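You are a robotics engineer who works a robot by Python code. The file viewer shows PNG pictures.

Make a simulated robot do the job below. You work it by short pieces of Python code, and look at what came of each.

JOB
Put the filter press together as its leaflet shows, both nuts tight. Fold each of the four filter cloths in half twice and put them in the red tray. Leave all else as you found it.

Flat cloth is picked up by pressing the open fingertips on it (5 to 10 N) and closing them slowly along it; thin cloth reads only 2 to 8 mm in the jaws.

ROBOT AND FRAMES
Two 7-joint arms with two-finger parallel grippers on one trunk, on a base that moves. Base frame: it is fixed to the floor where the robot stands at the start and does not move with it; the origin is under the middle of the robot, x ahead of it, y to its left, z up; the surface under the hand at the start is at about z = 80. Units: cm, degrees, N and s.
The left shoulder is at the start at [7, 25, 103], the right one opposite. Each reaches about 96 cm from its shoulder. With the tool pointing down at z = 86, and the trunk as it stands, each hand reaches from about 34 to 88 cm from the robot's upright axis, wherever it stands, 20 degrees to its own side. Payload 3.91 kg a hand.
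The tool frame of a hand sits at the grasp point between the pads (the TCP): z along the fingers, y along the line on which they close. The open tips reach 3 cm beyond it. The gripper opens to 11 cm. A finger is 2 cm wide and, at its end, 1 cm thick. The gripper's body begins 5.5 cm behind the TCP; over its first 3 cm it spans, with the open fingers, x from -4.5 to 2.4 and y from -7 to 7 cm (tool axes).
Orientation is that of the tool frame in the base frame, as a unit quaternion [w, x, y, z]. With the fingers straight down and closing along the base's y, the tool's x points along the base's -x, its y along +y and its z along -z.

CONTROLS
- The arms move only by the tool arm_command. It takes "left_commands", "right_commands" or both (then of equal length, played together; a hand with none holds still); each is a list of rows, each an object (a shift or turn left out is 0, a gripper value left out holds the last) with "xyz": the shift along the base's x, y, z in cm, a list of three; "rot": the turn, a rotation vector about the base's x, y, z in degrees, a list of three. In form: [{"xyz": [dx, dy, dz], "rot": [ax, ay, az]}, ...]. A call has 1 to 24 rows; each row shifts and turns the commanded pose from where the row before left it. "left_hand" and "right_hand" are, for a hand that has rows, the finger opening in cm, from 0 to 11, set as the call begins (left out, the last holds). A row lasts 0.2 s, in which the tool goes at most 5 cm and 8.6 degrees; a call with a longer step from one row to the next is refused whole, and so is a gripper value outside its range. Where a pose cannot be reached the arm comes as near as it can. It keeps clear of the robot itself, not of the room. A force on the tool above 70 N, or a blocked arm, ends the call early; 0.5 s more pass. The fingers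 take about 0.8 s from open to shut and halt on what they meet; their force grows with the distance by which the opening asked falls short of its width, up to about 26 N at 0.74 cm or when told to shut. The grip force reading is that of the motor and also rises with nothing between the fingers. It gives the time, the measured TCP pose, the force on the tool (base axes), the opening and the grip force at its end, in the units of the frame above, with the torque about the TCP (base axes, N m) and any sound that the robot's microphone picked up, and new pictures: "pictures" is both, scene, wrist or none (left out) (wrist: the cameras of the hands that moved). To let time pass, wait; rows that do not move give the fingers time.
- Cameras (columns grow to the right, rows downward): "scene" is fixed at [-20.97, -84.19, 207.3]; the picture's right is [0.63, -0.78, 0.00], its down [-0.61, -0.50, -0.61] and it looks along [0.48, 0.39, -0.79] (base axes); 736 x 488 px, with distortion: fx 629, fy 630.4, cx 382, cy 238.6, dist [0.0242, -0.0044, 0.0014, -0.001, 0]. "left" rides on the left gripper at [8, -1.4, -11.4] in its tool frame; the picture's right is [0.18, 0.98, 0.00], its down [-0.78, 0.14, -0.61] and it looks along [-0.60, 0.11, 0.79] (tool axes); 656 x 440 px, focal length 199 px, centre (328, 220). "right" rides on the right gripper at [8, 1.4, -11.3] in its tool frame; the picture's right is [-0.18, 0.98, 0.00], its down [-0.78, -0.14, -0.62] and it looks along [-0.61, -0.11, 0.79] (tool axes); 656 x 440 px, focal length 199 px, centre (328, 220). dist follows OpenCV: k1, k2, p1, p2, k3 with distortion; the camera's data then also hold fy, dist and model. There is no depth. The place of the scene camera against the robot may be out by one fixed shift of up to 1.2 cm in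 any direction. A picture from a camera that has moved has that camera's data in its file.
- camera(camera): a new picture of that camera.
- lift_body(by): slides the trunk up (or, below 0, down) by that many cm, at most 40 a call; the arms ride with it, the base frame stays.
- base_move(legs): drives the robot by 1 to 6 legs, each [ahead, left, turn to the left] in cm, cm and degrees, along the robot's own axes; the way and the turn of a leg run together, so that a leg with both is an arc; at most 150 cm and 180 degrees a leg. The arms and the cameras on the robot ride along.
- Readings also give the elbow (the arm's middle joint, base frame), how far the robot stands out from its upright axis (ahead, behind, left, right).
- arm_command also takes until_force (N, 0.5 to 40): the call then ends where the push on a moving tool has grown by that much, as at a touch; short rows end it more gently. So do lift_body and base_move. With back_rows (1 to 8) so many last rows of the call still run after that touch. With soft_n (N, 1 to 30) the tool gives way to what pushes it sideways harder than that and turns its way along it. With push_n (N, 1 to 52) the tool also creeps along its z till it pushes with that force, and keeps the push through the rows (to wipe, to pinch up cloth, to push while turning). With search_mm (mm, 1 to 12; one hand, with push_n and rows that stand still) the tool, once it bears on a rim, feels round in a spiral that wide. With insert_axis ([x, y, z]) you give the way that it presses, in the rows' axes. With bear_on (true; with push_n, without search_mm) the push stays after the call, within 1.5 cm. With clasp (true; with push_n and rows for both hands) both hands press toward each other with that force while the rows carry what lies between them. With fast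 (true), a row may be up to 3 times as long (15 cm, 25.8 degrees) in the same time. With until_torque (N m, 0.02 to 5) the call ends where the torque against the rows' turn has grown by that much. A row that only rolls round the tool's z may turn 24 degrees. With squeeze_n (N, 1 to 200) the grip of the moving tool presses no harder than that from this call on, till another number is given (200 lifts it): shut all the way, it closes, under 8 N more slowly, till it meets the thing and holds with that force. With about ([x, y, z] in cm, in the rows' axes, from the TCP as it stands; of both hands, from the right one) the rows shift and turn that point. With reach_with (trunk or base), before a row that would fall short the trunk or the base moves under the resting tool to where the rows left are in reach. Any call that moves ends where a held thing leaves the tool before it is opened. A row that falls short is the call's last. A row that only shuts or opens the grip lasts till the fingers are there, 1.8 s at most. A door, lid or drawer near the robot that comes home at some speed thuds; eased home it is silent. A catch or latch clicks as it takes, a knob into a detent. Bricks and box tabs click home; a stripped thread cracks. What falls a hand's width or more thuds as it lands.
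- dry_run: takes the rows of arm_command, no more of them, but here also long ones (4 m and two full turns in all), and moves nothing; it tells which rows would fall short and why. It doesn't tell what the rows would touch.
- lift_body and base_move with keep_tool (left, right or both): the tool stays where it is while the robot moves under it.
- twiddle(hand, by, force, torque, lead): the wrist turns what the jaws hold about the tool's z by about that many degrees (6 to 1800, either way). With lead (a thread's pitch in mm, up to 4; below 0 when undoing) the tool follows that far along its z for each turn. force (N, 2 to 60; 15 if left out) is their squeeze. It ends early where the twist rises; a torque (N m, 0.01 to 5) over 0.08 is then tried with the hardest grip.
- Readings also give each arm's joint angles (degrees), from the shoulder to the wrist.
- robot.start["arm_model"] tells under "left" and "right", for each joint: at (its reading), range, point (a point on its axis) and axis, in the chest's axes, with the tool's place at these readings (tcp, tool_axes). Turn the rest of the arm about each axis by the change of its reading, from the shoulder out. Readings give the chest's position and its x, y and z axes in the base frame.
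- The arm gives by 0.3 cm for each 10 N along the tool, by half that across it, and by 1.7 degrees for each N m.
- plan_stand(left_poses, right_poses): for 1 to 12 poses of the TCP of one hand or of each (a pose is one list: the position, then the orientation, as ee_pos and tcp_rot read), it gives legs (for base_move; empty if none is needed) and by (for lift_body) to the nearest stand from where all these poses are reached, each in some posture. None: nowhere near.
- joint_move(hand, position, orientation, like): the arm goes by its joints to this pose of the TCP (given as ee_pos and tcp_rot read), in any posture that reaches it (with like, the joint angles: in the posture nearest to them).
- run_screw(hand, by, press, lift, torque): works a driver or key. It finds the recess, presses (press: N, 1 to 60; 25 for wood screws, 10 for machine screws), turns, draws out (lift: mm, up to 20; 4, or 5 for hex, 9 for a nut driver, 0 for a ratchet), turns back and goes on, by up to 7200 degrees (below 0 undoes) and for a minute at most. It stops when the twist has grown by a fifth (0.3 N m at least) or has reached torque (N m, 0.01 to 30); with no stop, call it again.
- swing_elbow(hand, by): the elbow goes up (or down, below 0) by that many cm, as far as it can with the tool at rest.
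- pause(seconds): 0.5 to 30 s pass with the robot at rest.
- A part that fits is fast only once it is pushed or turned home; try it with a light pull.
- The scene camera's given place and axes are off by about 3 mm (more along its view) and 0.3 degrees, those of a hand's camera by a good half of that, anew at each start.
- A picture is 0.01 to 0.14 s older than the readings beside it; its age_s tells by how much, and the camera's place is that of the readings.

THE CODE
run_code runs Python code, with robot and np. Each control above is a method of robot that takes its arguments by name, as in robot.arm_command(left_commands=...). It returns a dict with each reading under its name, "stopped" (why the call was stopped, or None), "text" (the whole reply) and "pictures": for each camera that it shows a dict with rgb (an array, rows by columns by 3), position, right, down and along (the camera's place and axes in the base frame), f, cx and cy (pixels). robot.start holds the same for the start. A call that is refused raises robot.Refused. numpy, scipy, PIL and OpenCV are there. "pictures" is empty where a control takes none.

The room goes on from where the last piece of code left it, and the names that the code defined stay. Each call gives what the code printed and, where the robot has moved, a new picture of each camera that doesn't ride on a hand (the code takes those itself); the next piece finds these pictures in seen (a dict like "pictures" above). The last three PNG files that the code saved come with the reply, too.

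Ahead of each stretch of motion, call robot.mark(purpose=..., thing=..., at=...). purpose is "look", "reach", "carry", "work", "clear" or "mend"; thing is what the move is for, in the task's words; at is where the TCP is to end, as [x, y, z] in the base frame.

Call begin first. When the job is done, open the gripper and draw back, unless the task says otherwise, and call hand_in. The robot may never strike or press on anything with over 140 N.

Request:
begin()

```text
The code runs in /workdir/runs/start0.
t: 0.0
left_ee_pos: [41.72, 8.35, 105.98]
left_tcp_rot: [0.003, -0.003, 1.0, 0.001]
left_wrist_force: [0.0, 0.0, 0.0]
left_moment: [0.0, 0.0, 0.0]
left_gripper_width: 11.01
left_gripper_force: 0.0
left_joint angles: [116.9, 32.5, -83.2, 116.5, 119.7, -98.1, 87.8]
left_elbow: [37.9, 44.79, 119.0]
right_ee_pos: [48.73, -32.37, 106.67]
right_tcp_rot: [-0.003, 0.003, 1.0, -0.002]
right_wrist_force: [0.0, 0.0, 0.0]
right_moment: [0.0, 0.0, 0.0]
right_gripper_width: 11.01
right_gripper_force: 0.1
right_joint angles: [141.3, 57.4, -118.6, 109.3, -60.6, 97.3, -132.7]
right_elbow: [22.11, -57.81, 120.28]
trunk travel left (down, up): [-46.5, 47.5]
robot x, y, heading: [0.13, 0.02, -0.0]
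stands out: [54.0, 29.0, 52.0, 66.0]
chest position: [0.34, -0.07, 102.93]
chest axes: [[1.0, 0.0, -0.0033], [0.0, 1.0, 0.0008], [0.0033, -0.0008, 1.0]]
at 0 s; pictures: scene
```

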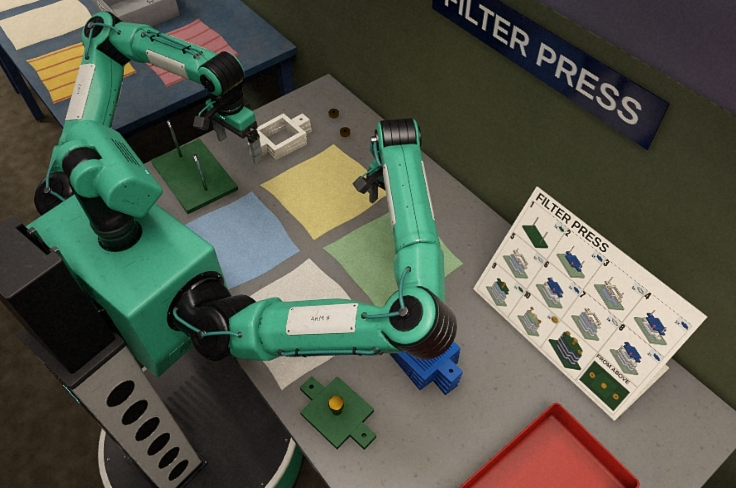

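```python
from PIL import Image
import cv2, json
print(robot.start.keys())
print({k:v for k,v in robot.start.items() if k not in ('pictures','text')})
P={}
for c in ['scene','left','right']:
    r=robot.camera(camera=c)
    P[c]=r['pictures'][c]
    print(c,{k:v for k,v in P[c].items() if k!='rgb'})
def up(img,box,s,name):
    x0,y0,x1,y1=box
    im=Image.fromarray(img[y0:y1,x0:x1]).resize((int((x1-x0)*s),int((y1-y0)*s)),Image.LANCZOS); im.save(name)
up(P['scene']['rgb'],(460,170,736,430),5,'a.png')
up(P['left']['rgb'],(0,0,656,440),2,'l.png')
up(P['right']['rgb'],(0,0,656,440),2,'r.png')
```

```text
dict_keys(['stopped', 'text', 't', 'left_ee_pos', 'left_tcp_rot', 'left_wrist_force', 'left_moment', 'left_gripper_width', 'left_gripper_force', 'left_joint angles', 'left_elbow', 'right_ee_pos', 'right_tcp_rot', 'right_wrist_force', 'right_moment', 'right_gripper_width', 'right_gripper_force', 'right_joint angles', 'right_elbow', 'trunk travel left (down, up)', 'robot x, y, heading', 'stands out', 'chest position', 'chest axes', 'pictures', 'arm_model'])
{'stopped': None, 't': 0.0, 'left_ee_pos': [41.72, 8.35, 105.98], 'left_tcp_rot': [0.003, -0.003, 1.0, 0.001], 'left_wrist_force': [0.0, 0.0, 0.0], 'left_moment': [0.0, 0.0, 0.0], 'left_gripper_width': 11.01, 'left_gripper_force': 0.0, 'left_joint angles': [116.9, 32.5, -83.2, 116.5, 119.7, -98.1, 87.8], 'left_elbow': [37.9, 44.79, 119.0], 'right_ee_pos': [48.73, -32.37, 106.67], 'right_tcp_rot': [-0.003, 0.003, 1.0, -0.002], 'right_wrist_force': [0.0, 0.0, 0.0], 'right_moment': [0.0, 0.0, 0.0], 'right_gripper_width': 11.01, 'right_gripper_force': 0.1, 'right_joint angles': [141.3, 57.4, -118.6, 109.3, -60.6, 97.3, -132.7], 'right_elbow': [22.11, -57.81, 120.28], 'trunk travel left (down, up)': [-46.5, 47.5], 'robot x, y,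 heading': [0.13, 0.02, -0.0], 'stands out': [54.0, 29.0, 52.0, 66.0], 'chest position': [0.34, -0.07, 102.93], 'chest axes': [[1.0, 0.0, -0.0033], [0.0, 1.0, 0.0008], [0.0033, -0.0008, 1.0]], 'arm_model': {'left': {'at': [116.95, 32.48, -83.18, 116.47, 119.69, -98.12, 87.83], 'range': [[-66.0, 170.0], [-23.0, 147.0], [-147.0, 147.0], [2.0, 144.0], [-164.0, 164.0], [-115.0, 115.0], [-172.0, 172.0]], 'point': [[6.66, 17.52, 0.04], [6.66, 25.08, 0.04], [15.67, 31.53, 4.65], [37.53, 44.9, 16.11], [39.74, 33.41, 18.79], [40.79, 8.52, 22.35], [40.85, 8.52, 16.85]], 'axis': [[0.0, -1.0, 0.0008], [-0.4561, 0.0007, 0.8899], [-0.7507, -0.5373, -0.3843], [0.5097, -0.1009, -0.8544], [-0.0417, 0.989, -0.1417], [-0.999, -0.0437, -0.0111], [-0.0111, -0.0001, 0.9999]], 'slides': [False, False, False, False, False, False, False], 'tcp': [41.0, 8.52, 3.35], 'tool_axes': [[-0.9999, -0.0059, -0.0111], [-0.0059, 1.0, 0.0], [0.0111, 0.0001, -0.9999]]}, 'right': {'at': [141.31, 57.41, -118.58, 109.35, -60.6, 97.32, -132.73], 'range': [[-66.0, 170.0], [-23.0, 147.0], [-147.0, 147.0], [2.0, 144.0], [-164.0, 164.0], [-115.0, 115.0], [-172.0, 172.0]], 'point': [[6.66, -17.36, 0.07], [6.66, -24.92, 0.08], [10.68, -35.02, 5.14], [21.74, -57.66, 17.53], [30.94, -50.34, 19.99], [47.96, -32.09, 23.14], [47.98, -32.12, 17.64]], 'axis': [[0.0, -1.0, 0.0008], [0.7826, -0.0005, -0.6225], [0.3353, -0.8422, 0.4222], [-0.4363, 0.2584, 0.8619], [0.6767, 0.7255, 0.1251], [-0.7308, 0.6826, -0.0051], [0.0021, -0.0052, -1.0]], 'slides': [False, False, False, False, False, False, False], 'tcp': [48.01, -32.19, 4.14], 'tool_axes': [[-1.0, 0.0055, -0.0022], [0.0055, 1.0, -0.0052], [0.0021, -0.0052, -1.0]]}}}
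scene {'position': array([-20.97, -84.19, 207.3 ]), 'right': array([ 0.6307, -0.776 ,  0.    ]), 'down': array([-0.6126, -0.4979, -0.6139]), 'along': array([ 0.4764,  0.3872, -0.7894]), 'f': 629.0, 'cx': 382.0, 'cy': 238.6, 'fy': 630.4, 'dist': array([ 0.0242, -0.0044,  0.0014, -0.001 ,  0.    ]), 'model': 'radial', 'age_s': 0.116}
left {'position': array([ 33.72,   6.75, 117.34]), 'right': array([-1.841e-01,  9.829e-01,  9.000e-04]), 'down': array([0.7726, 0.1441, 0.6183]), 'along': array([ 0.6076,  0.1145, -0.7859]), 'f': 198.6, 'cx': 328.0, 'cy': 220.0, 'age_s': 0.106}
right {'position': array([ 40.88, -30.82, 118.11]), 'right': array([ 0.1835,  0.983 , -0.0045]), 'down': array([ 0.7782, -0.1425,  0.6117]), 'along': array([ 0.6007, -0.1158, -0.791 ]), 'f': 198.6, 'cx': 328.0, 'cy': 220.0, 'age_s': 0.108}
at 0 s; pictures: a.png, l.png, r.png
```

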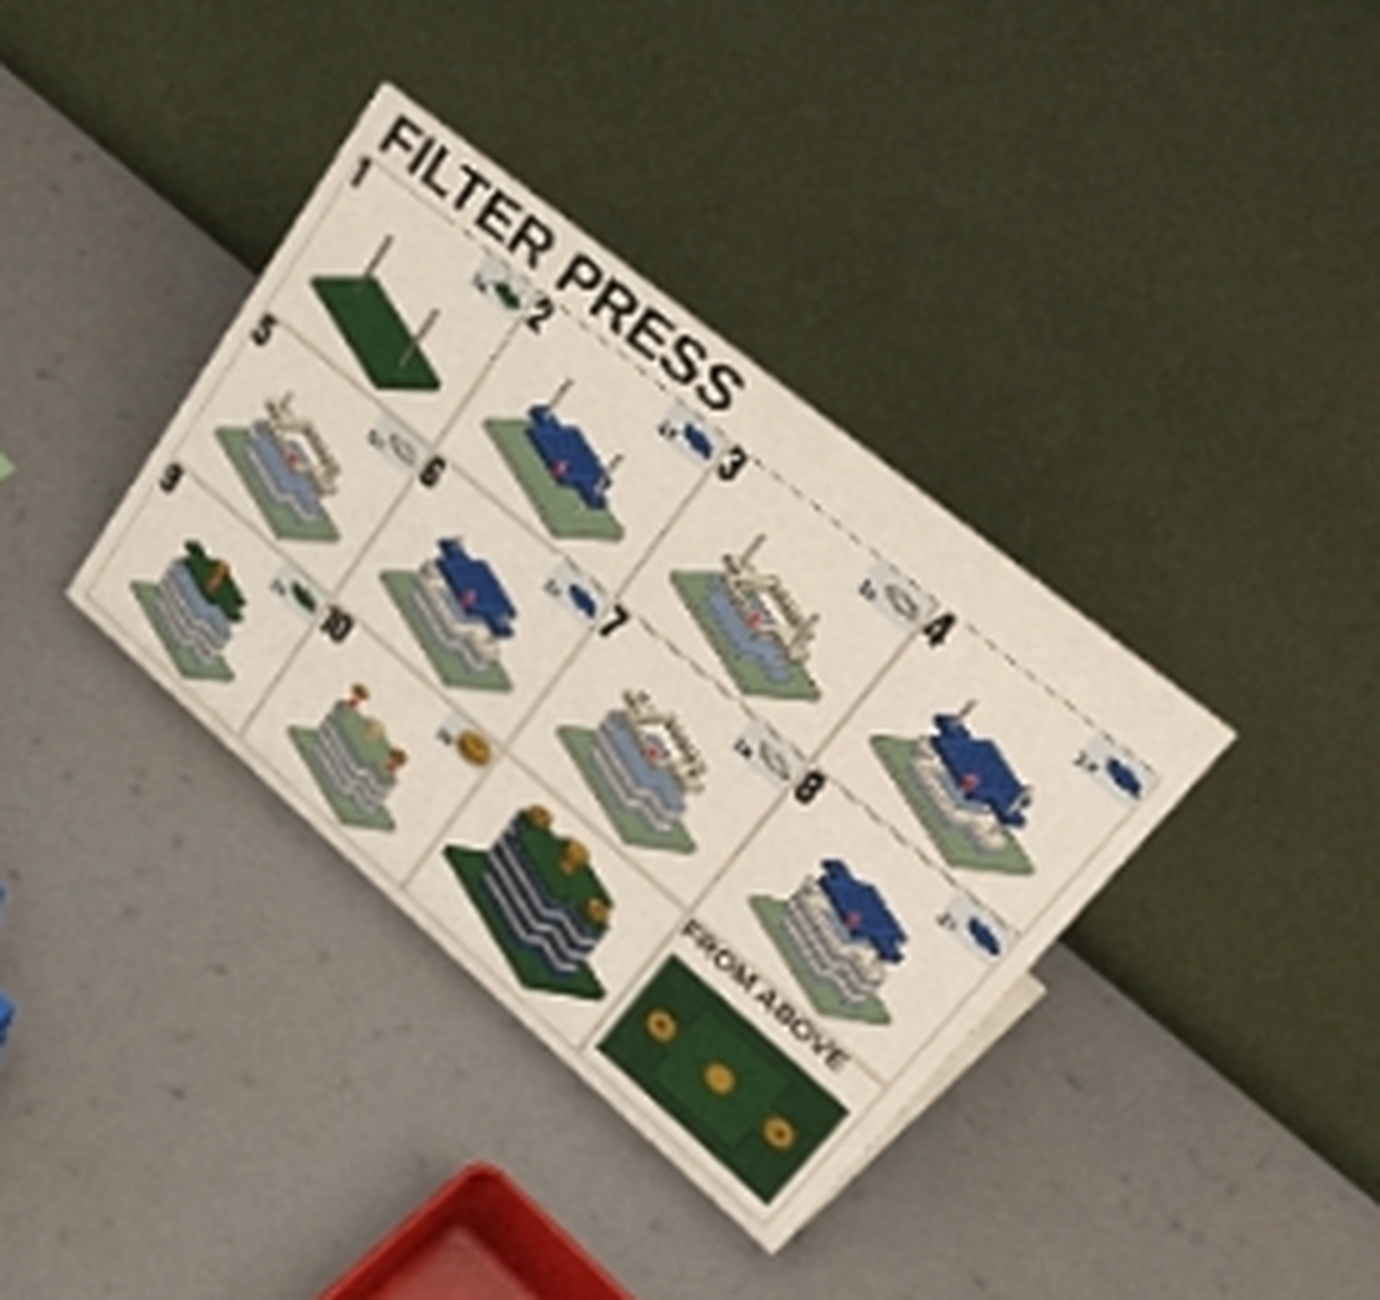

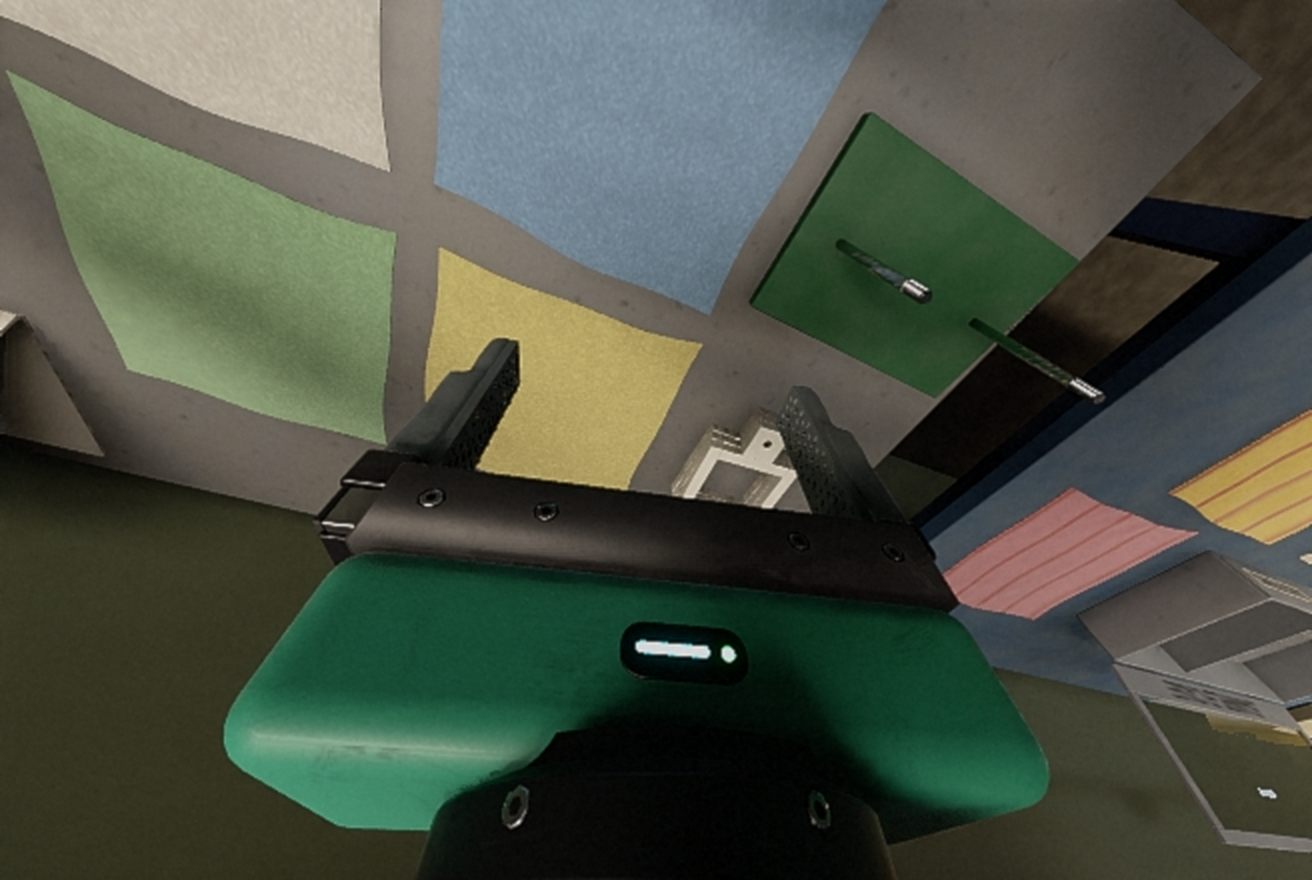

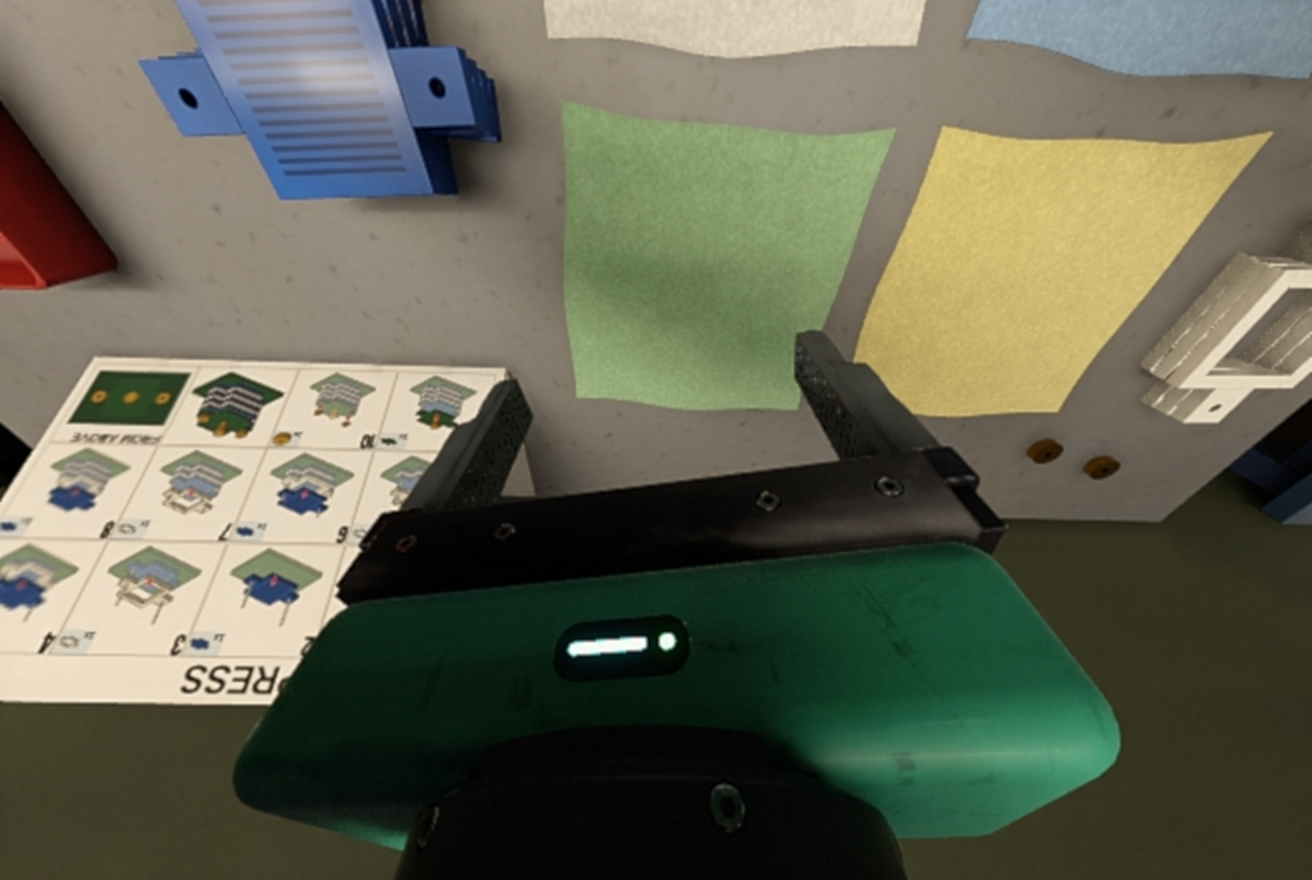

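```python
from scipy.spatial.transform import Rotation as Rot
def grab(c,n=6):
    acc=0
    for i in range(n):
        p=robot.camera(camera=c)['pictures'][c]
        acc=acc+p['rgb'].astype(float)
    p=dict(p); p['rgb']=(acc/n+0.5).astype(np.uint8); return p
def proj(p,X):
    X=np.asarray(X,float); d=X-p['position']
    x=d@p['right']/(d@p['along']); y=d@p['down']/(d@p['along'])
    if 'dist' in p and p['dist'] is not None:
        k1,k2,p1,p2,k3=p['dist']; r2=x*x+y*y; s=1+k1*r2+k2*r2**2+k3*r2**3
        x,y=x*s+2*p1*x*y+p2*(r2+2*x*x), y*s+p1*(r2+2*y*y)+2*p2*x*y
    return np.stack([p['f']*x+p['cx'],p.get('fy',p['f'])*y+p['cy']],-1)
def ray(p,u,v):
    x=(u-p['cx'])/p['f']; y=(v-p['cy'])/p.get('fy',p['f'])
    if 'dist' in p and p['dist'] is not None:
        K=np.array([[p['f'],0,p['cx']],[0,p['fy'],p['cy']],[0,0,1.]])
        x,y=cv2.undistortPoints(np.array([[[u,v]]],float),K,np.array(p['dist']))[0,0]
    d=x*p['right']+y*p['down']+p['along']; return d/np.linalg.norm(d)
def onz(p,u,v,z):
    d=ray(p,u,v); return p['position']+d*(z-p['position'][2])/d[2]
def tri(obs):
    A=np.zeros((3,3));b=np.zeros(3)
    for p,u,v in obs:
        d=ray(p,u,v);M=np.eye(3)-np.outer(d,d);A+=M;b+=M@p['position']
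    X=np.linalg.solve(A,b)
    return X,[np.round(proj(p,X)-[u,v],1) for p,u,v in obs]
def ortho(p,xr,yr,z,s,name=None,grid=5):
    # top view: up = +x, left = +y
    xs=np.arange(xr[1],xr[0],-1/s); ys=np.arange(yr[1],yr[0],-1/s)
    Y,X=np.meshgrid(ys,xs); W=np.stack([X,Y,np.full_like(X,z)],-1)
    uv=proj(p,W).astype(np.float32)
    bad=((W-p['position'])@p['along'])<=0
    uv[bad]=-10
    im=cv2.remap(p['rgb'],uv[...,0],uv[...,1],cv2.INTER_CUBIC)
    if grid:
        ov=im.copy()
        for x in np.arange(np.ceil(xr[0]/grid)*grid,xr[1],grid):
            r=int(round((xr[1]-x)*s)); cv2.line(ov,(0,r),(im.shape[1],r),(255,255,255),1)
        for y in np.arange(np.ceil(yr[0]/grid)*grid,yr[1],grid):
            c=int(round((yr[1]-y)*s)); cv2.line(ov,(c,0),(c,im.shape[0]),(255,255,255),1)
        im=cv2.addWeighted(ov,0.3,im,0.7,0)
        for x in np.arange(np.ceil(xr[0]/grid)*grid,xr[1],grid):
            r=int(round((xr[1]-x)*s)); cv2.putText(im,'%g'%x,(0,r-2),0,0.45,(0,255,255),1)
        for y in np.arange(np.ceil(yr[0]/grid)*grid,yr[1],grid):
            c=int(round((yr[1]-y)*s)); cv2.putText(im,'%g'%y,(c+2,12),0,0.45,(0,255,255),1)
    if name: Image.fromarray(im).save(name)
    return im
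S0=grab('scene',8);L0=grab('left',6);R0=grab('right',6)
ortho(S0,(10,100),(-110,70),80,8,'a.png',10)
up(S0['rgb'],(130,70,400,240),5,'b.png')
up(S0['rgb'],(270,320,500,470),6,'c.png')
```

```text
at 0 s; pictures: a.png, b.png, c.png
```

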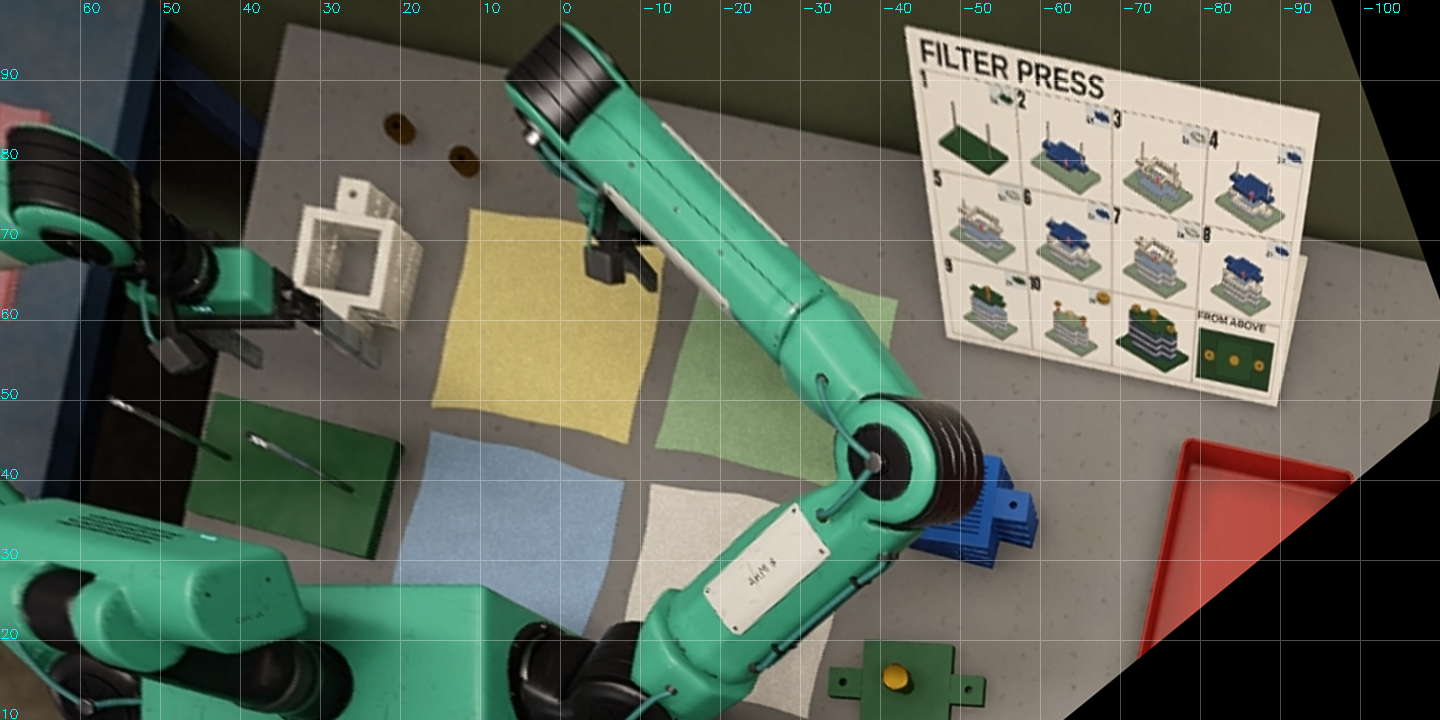

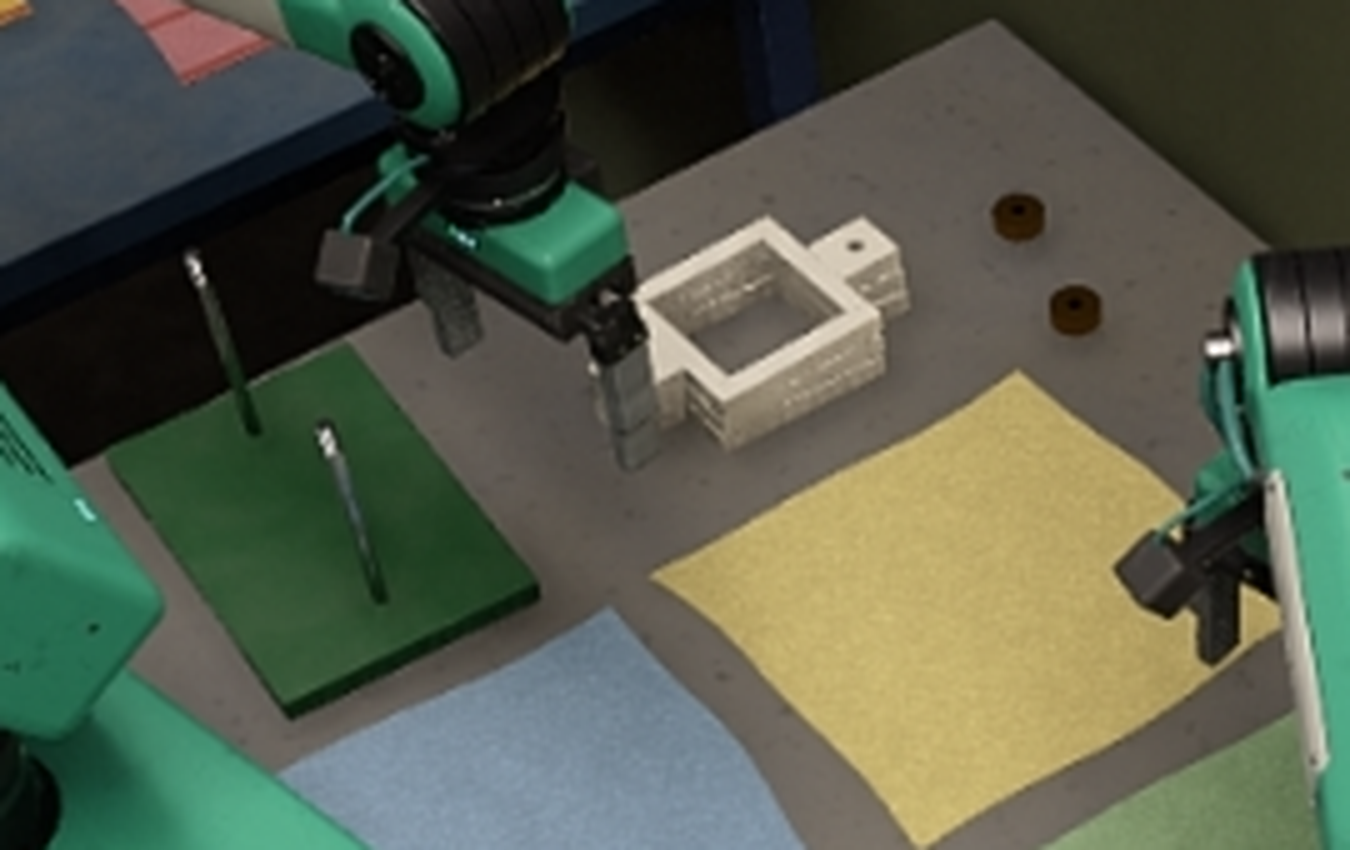

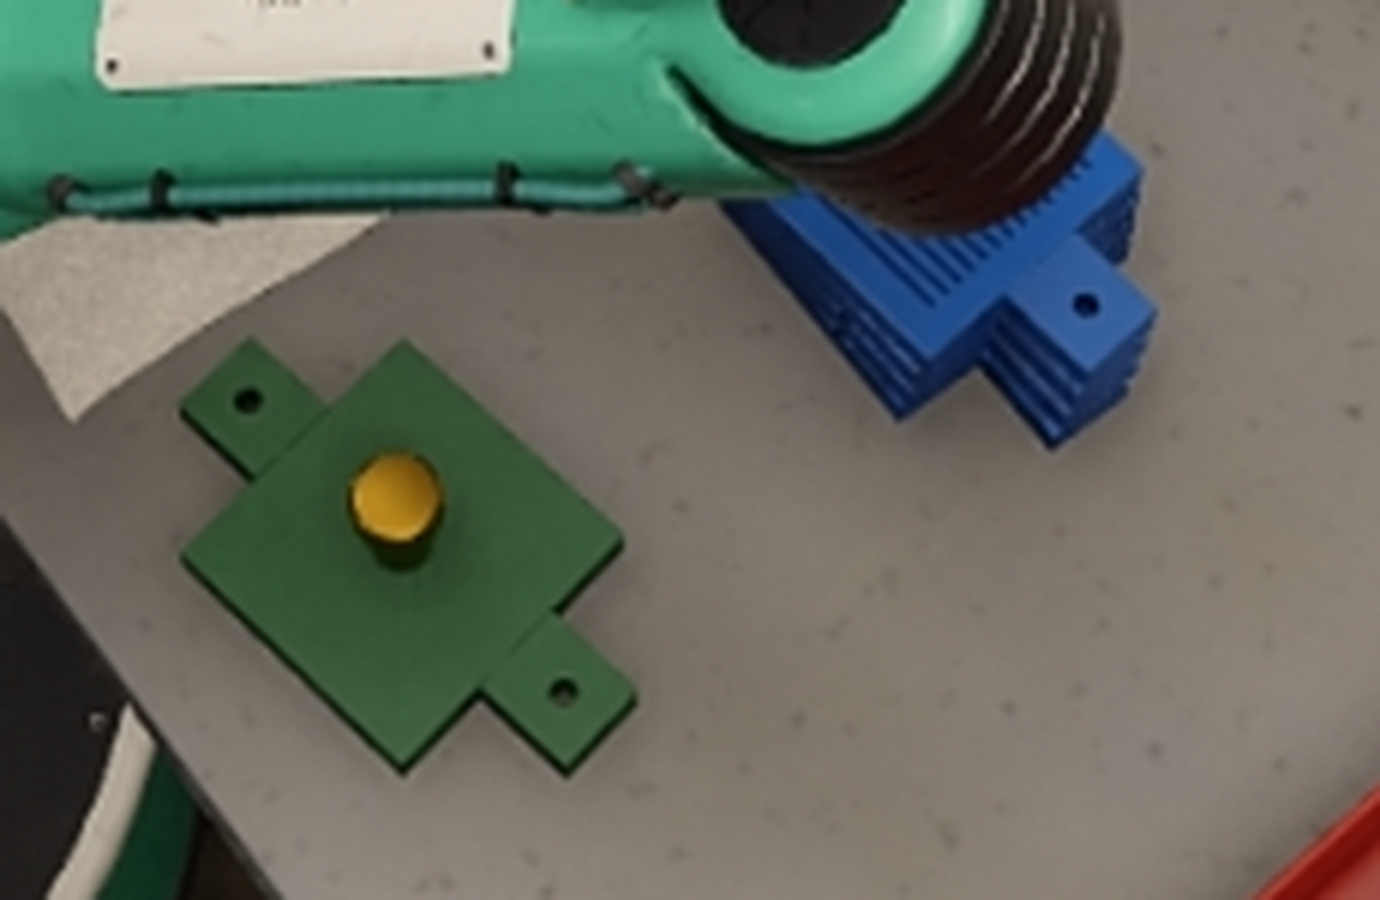

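```python
up(R0['rgb'][::-1,::-1].copy(),(656-270,440-360,656,440-170),5,'a.png')
up(R0['rgb'],(50,0,270,110),6,'b.png')
up(L0['rgb'],(320,40,580,270),5,'c.png')
```

```text
at 0 s; pictures: a.png, b.png, c.png
```

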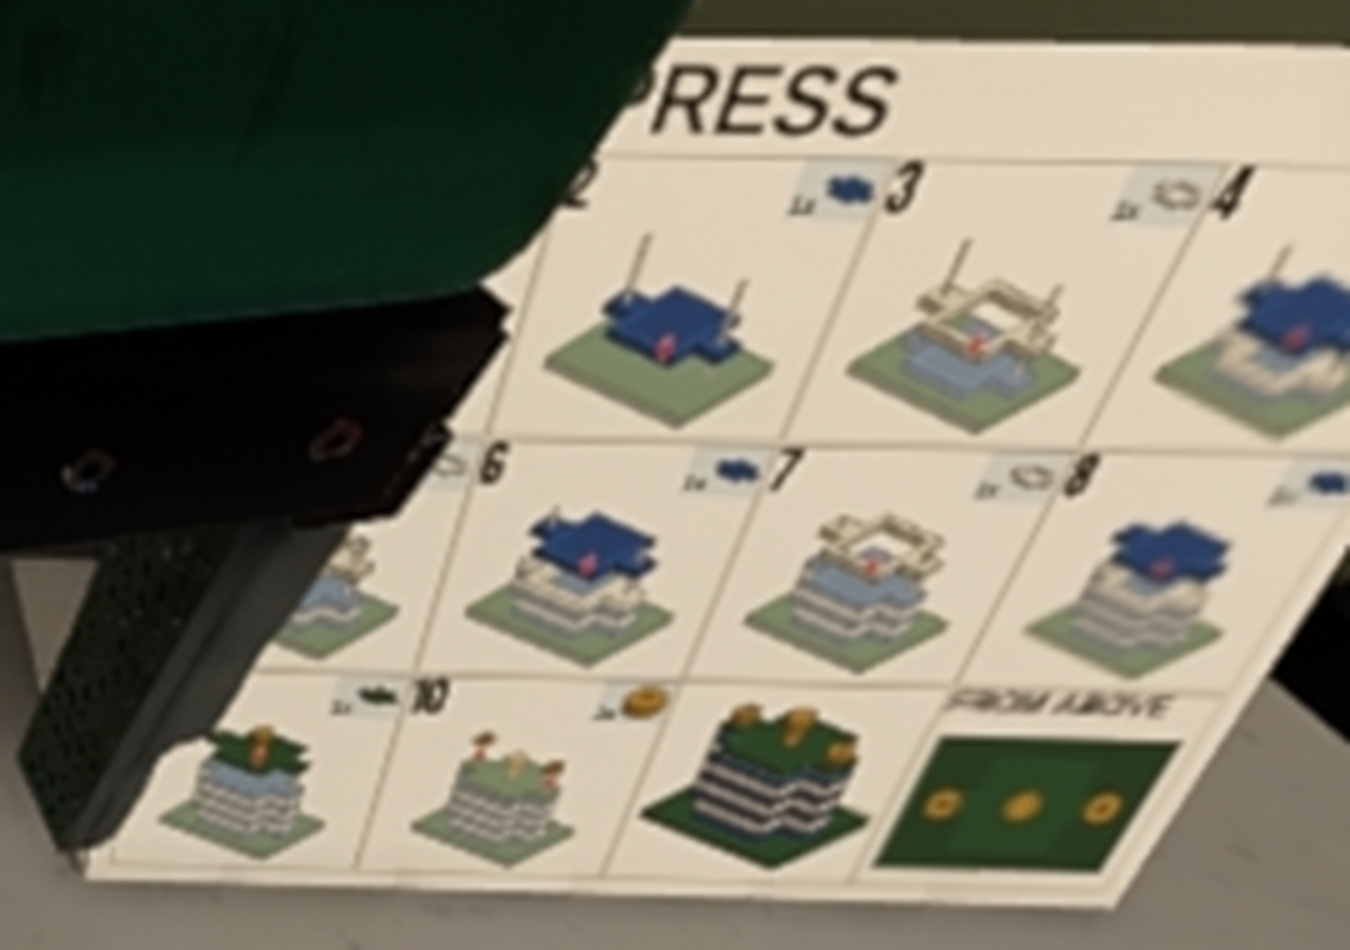

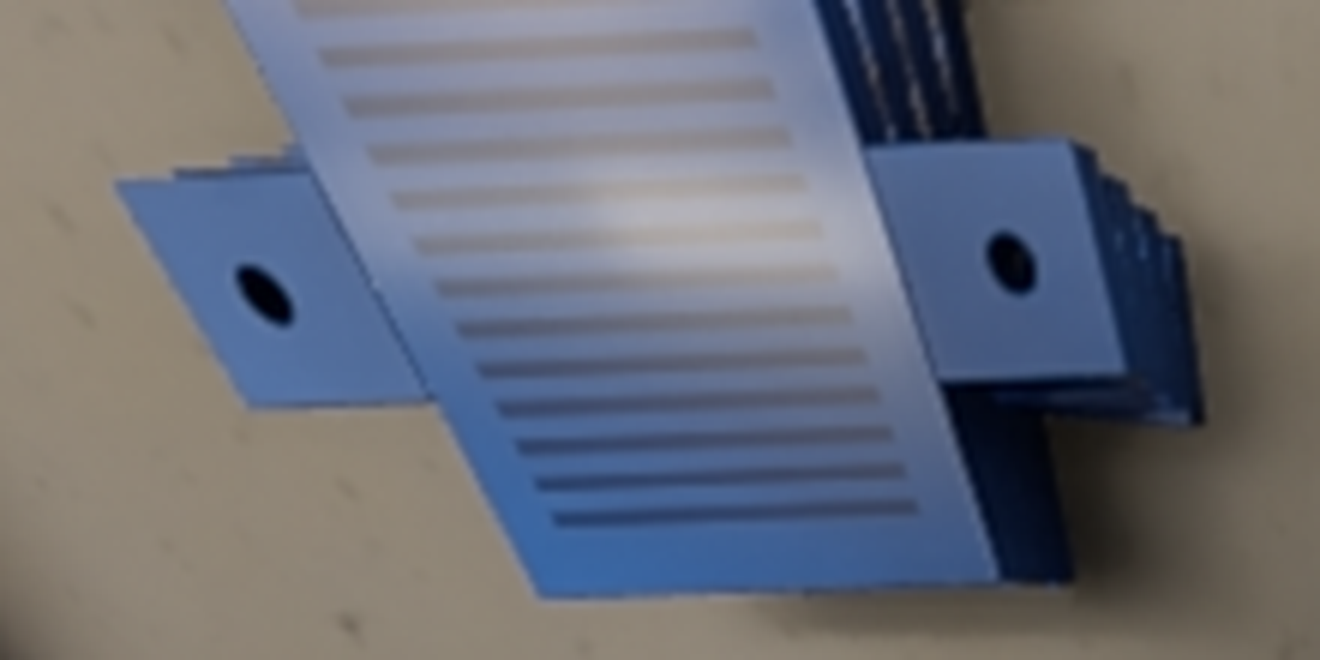

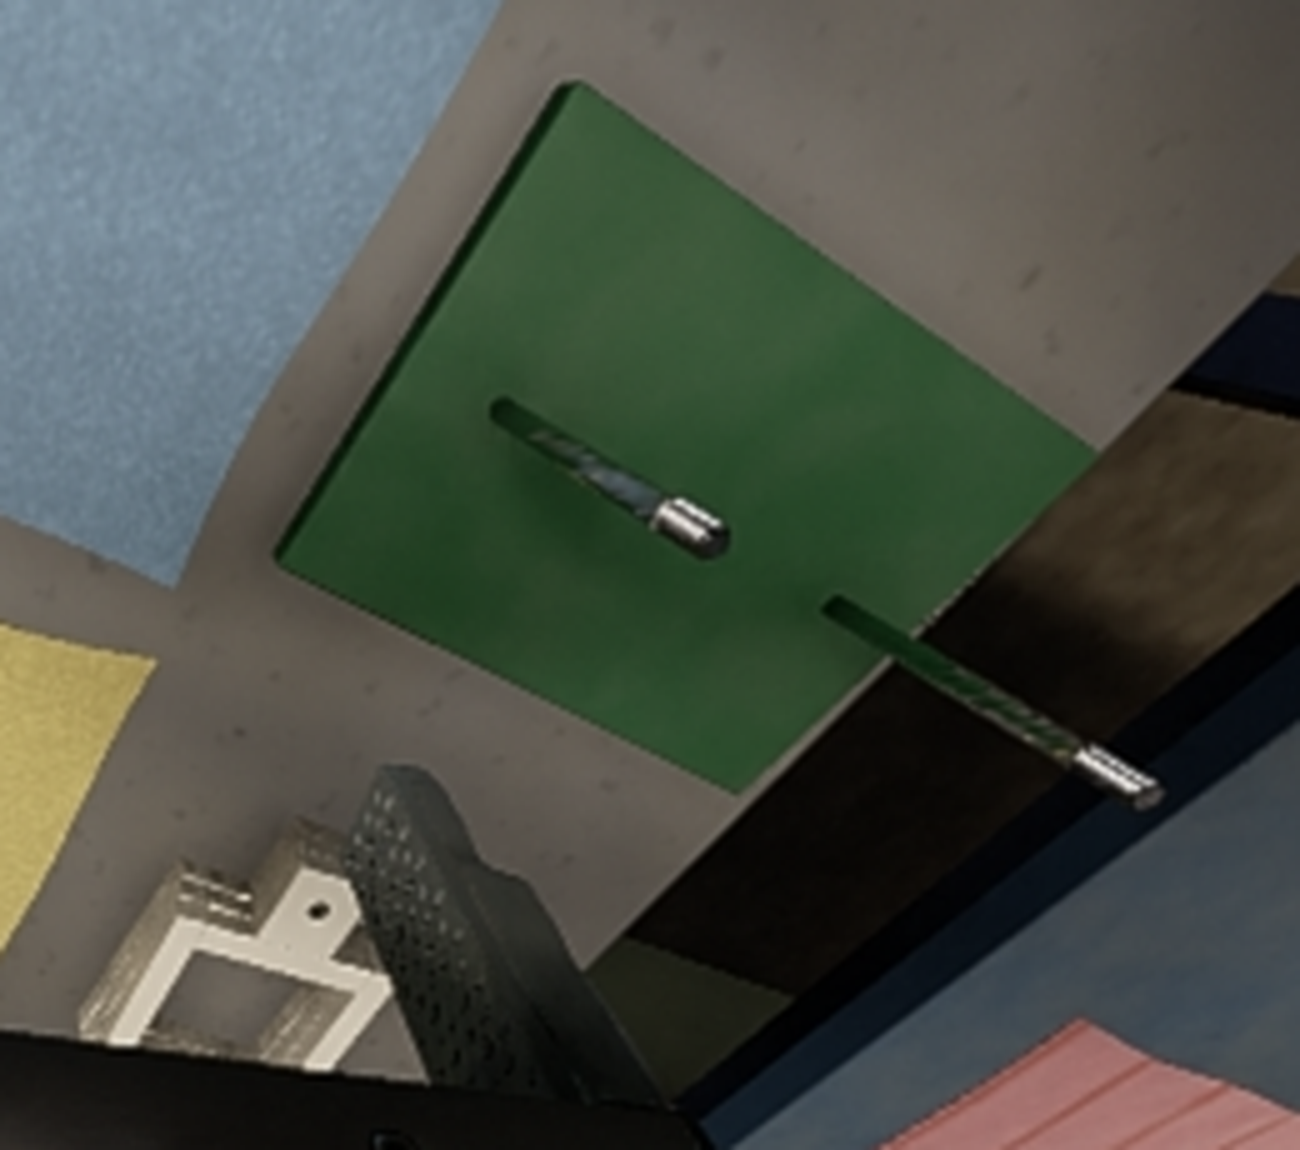

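```python
def zz(x0,y0,s): return lambda X,Y:(x0+X/s,y0+Y/s)
sb=zz(130,70,5); lc=zz(320,40,5); rb=zz(50,0,6); sc=zz(270,320,6); r2=zz(0,0,2); l2=zz(0,0,2)
def T(name,*obs):
    X,e=tri([(p,)+tuple(uv) for p,uv in obs]); print(name,np.round(X,2),e); return X
T('rodA tip',(S0,sb(323,427)),(L0,lc(714,540)))
T('rodA base',(S0,sb(379,598)),(L0,lc(502,408)))
T('rodB tip',(S0,sb(191,257)),(L0,lc(1150,795)))
T('rodB base',(S0,sb(252,430)),(L0,lc(833,605)))
T('base c1',(S0,sb(290,704)),(L0,lc(580,80)))
T('base c2',(S0,sb(538,586)),(L0,lc(287,565)))
T('base c3',(S0,sb(347,342)),(L0,lc(738,795)))
T('base c4',(S0,sb(105,452)),(L0,lc(1102,452)))
T('yellow c',(S0,sb(650,576)),(L0,lc(158,660)),(R0,r2(1273,131)))
T('blue c',(S0,sb(610,606)),(L0,lc(177,588)))
T('yellow c',(S0,sb(1018,370)),(R0,r2(1059,412)))
T('yellow c',(S0,sb(922,848)),(R0,r2(943,126)),(L0,l2(440,248)))
T('nut1',(S0,sb(1075,303)),(R0,r2(1046,453)))
T('nut2',(S0,sb(1018,210)),(R0,r2(1103,469)))
T('white hole far',(S0,sb(854,246)),(R0,r2(1215,408)))
T('white corner',(S0,sb(724,398)),(L0,lc(176,918)),(R0,r2(1278,268)))
T('blue hole R',(S0,sc(1085,304)),(R0,rb(264,294)))
T('blue corner',(S0,sc(1143,165)),(R0,rb(538,599)))
T('blue lug corner',(S0,sc(1156,311)),(R0,rb(246,409)))
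T('blue lug corner',(S0,sc(1089,371)),(R0,rb(114,182)))
```

```text
rodA tip [37.98 23.7  94.73] [array([2.4, 0.8]), array([ 6.4, -1.4])]
rodA base [37.62 22.83 83.21] [array([ 2.4, -0. ]), array([ 4. , -2.5])]
rodB tip [43.27 42.46 92.01] [array([0., 0.]), array([0.1, 0.1])]
rodB base [42.31 39.74 80.93] [array([2. , 1.3]), array([4.1, 0.3])]
base c1 [29.91 21.39 82.51] [array([1.8, 0.4]), array([ 3.8, -2.2])]
base c2 [43.77 17.69 82.78] [array([ 1.5, -0.8]), array([ 1.6, -2.2])]
base c3 [50.12 40.45 81.77] [array([2. , 0.7]), array([ 3.3, -0.2])]
base c4 [35.87 45.03 80.9 ] [array([0.9, 1.2]), array([2.8, 0.8])]
yellow c [49.14 14.79 80.45] [array([2.6, 0.7]), array([ 1.8, -1.2]), array([ 4.9, -1.2])]
blue c [45.48 14.19 82.21] [array([ 1.3, -0.9]), array([ 1.1, -2.1])]
yellow c [77.45 14.18 75.77] [array([ 0.9, -0.6]), array([ 0.6, -1.2])]
yellow c [44.47 -9.61 80.9 ] [array([2.2, 0.5]), array([4.2, 0.3]), array([ 0.1, -2.9])]
nut1 [83.35 14.41 76.77] [array([ 1.6, -0.5]), array([ 1.6, -1.6])]
nut2 [86.7  21.95 77.75] [array([ 1.6, -0.7]), array([ 1.6, -1.6])]
white hole far [75.13 24.75 81.23] [array([ 0.8, -0.8]), array([ 0.6, -1.5])]
white corner [58.81 17.86 84.19] [array([3.1, 2. ]), array([ 2.1, -1.3]), array([7.7, 0.7])]
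blue hole R [ 33.96 -58.21  86.77] [array([ 0.6, -0.3]), array([-0.1, -1.3])]
blue corner [ 39.59 -56.71  86.87] [array([ 0.5, -0.3]), array([-0. , -0.9])]
blue lug corner [ 35.39 -60.27  86.69] [array([ 0.8, -0.4]), array([-0.1, -1.7])]
blue lug corner [ 32.03 -59.72  86.65] [array([ 0.5, -0.2]), array([-0.1, -1.1])]
at 0 s; pictures: none, as the robot has not moved
```

```python
def ortho(p,xr,yr,z,s,name=None,grid=5):
    xs=xr[1]-(np.arange(int((xr[1]-xr[0])*s))+0.5)/s; ys=yr[1]-(np.arange(int((yr[1]-yr[0])*s))+0.5)/s
    Y,X=np.meshgrid(ys,xs); W=np.stack([X,Y,np.full_like(X,z)],-1)
    uv=(proj(p,W)-0.5).astype(np.float32)
    bad=((W-p['position'])@p['along'])<=0
    uv[bad]=-10
    im=cv2.remap(p['rgb'],uv[...,0],uv[...,1],cv2.INTER_CUBIC)
    if grid:
        ov=im.copy()
        for x in np.arange(np.ceil(xr[0]/grid)*grid,xr[1],grid):
            r=int(round((xr[1]-x)*s)); cv2.line(ov,(0,r),(im.shape[1],r),(255,255,255),1)
        for y in np.arange(np.ceil(yr[0]/grid)*grid,yr[1],grid):
            c=int(round((yr[1]-y)*s)); cv2.line(ov,(c,0),(c,im.shape[0]),(255,255,255),1)
        im=cv2.addWeighted(ov,0.25,im,0.75,0)
        for x in np.arange(np.ceil(xr[0]/grid)*grid,xr[1],grid):
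            r=int(round((xr[1]-x)*s)); cv2.putText(im,'%g'%x,(0,r-2),0,0.45,(0,255,255),1)
        for y in np.arange(np.ceil(yr[0]/grid)*grid,yr[1],grid):
            c=int(round((yr[1]-y)*s)); cv2.putText(im,'%g'%y,(c+2,12),0,0.45,(0,255,255),1)
    if name: Image.fromarray(im).save(name)
    return im
ortho(S0,(0,100),(-60,60),80,11,'a.png',10)
ortho(L0,(0,100),(-60,60),80,11,'b.png',10)
ortho(R0,(0,100),(-60,60),80,11,'c.png',10)
```

```text
at 0 s; pictures: a.png, b.png, c.png
```

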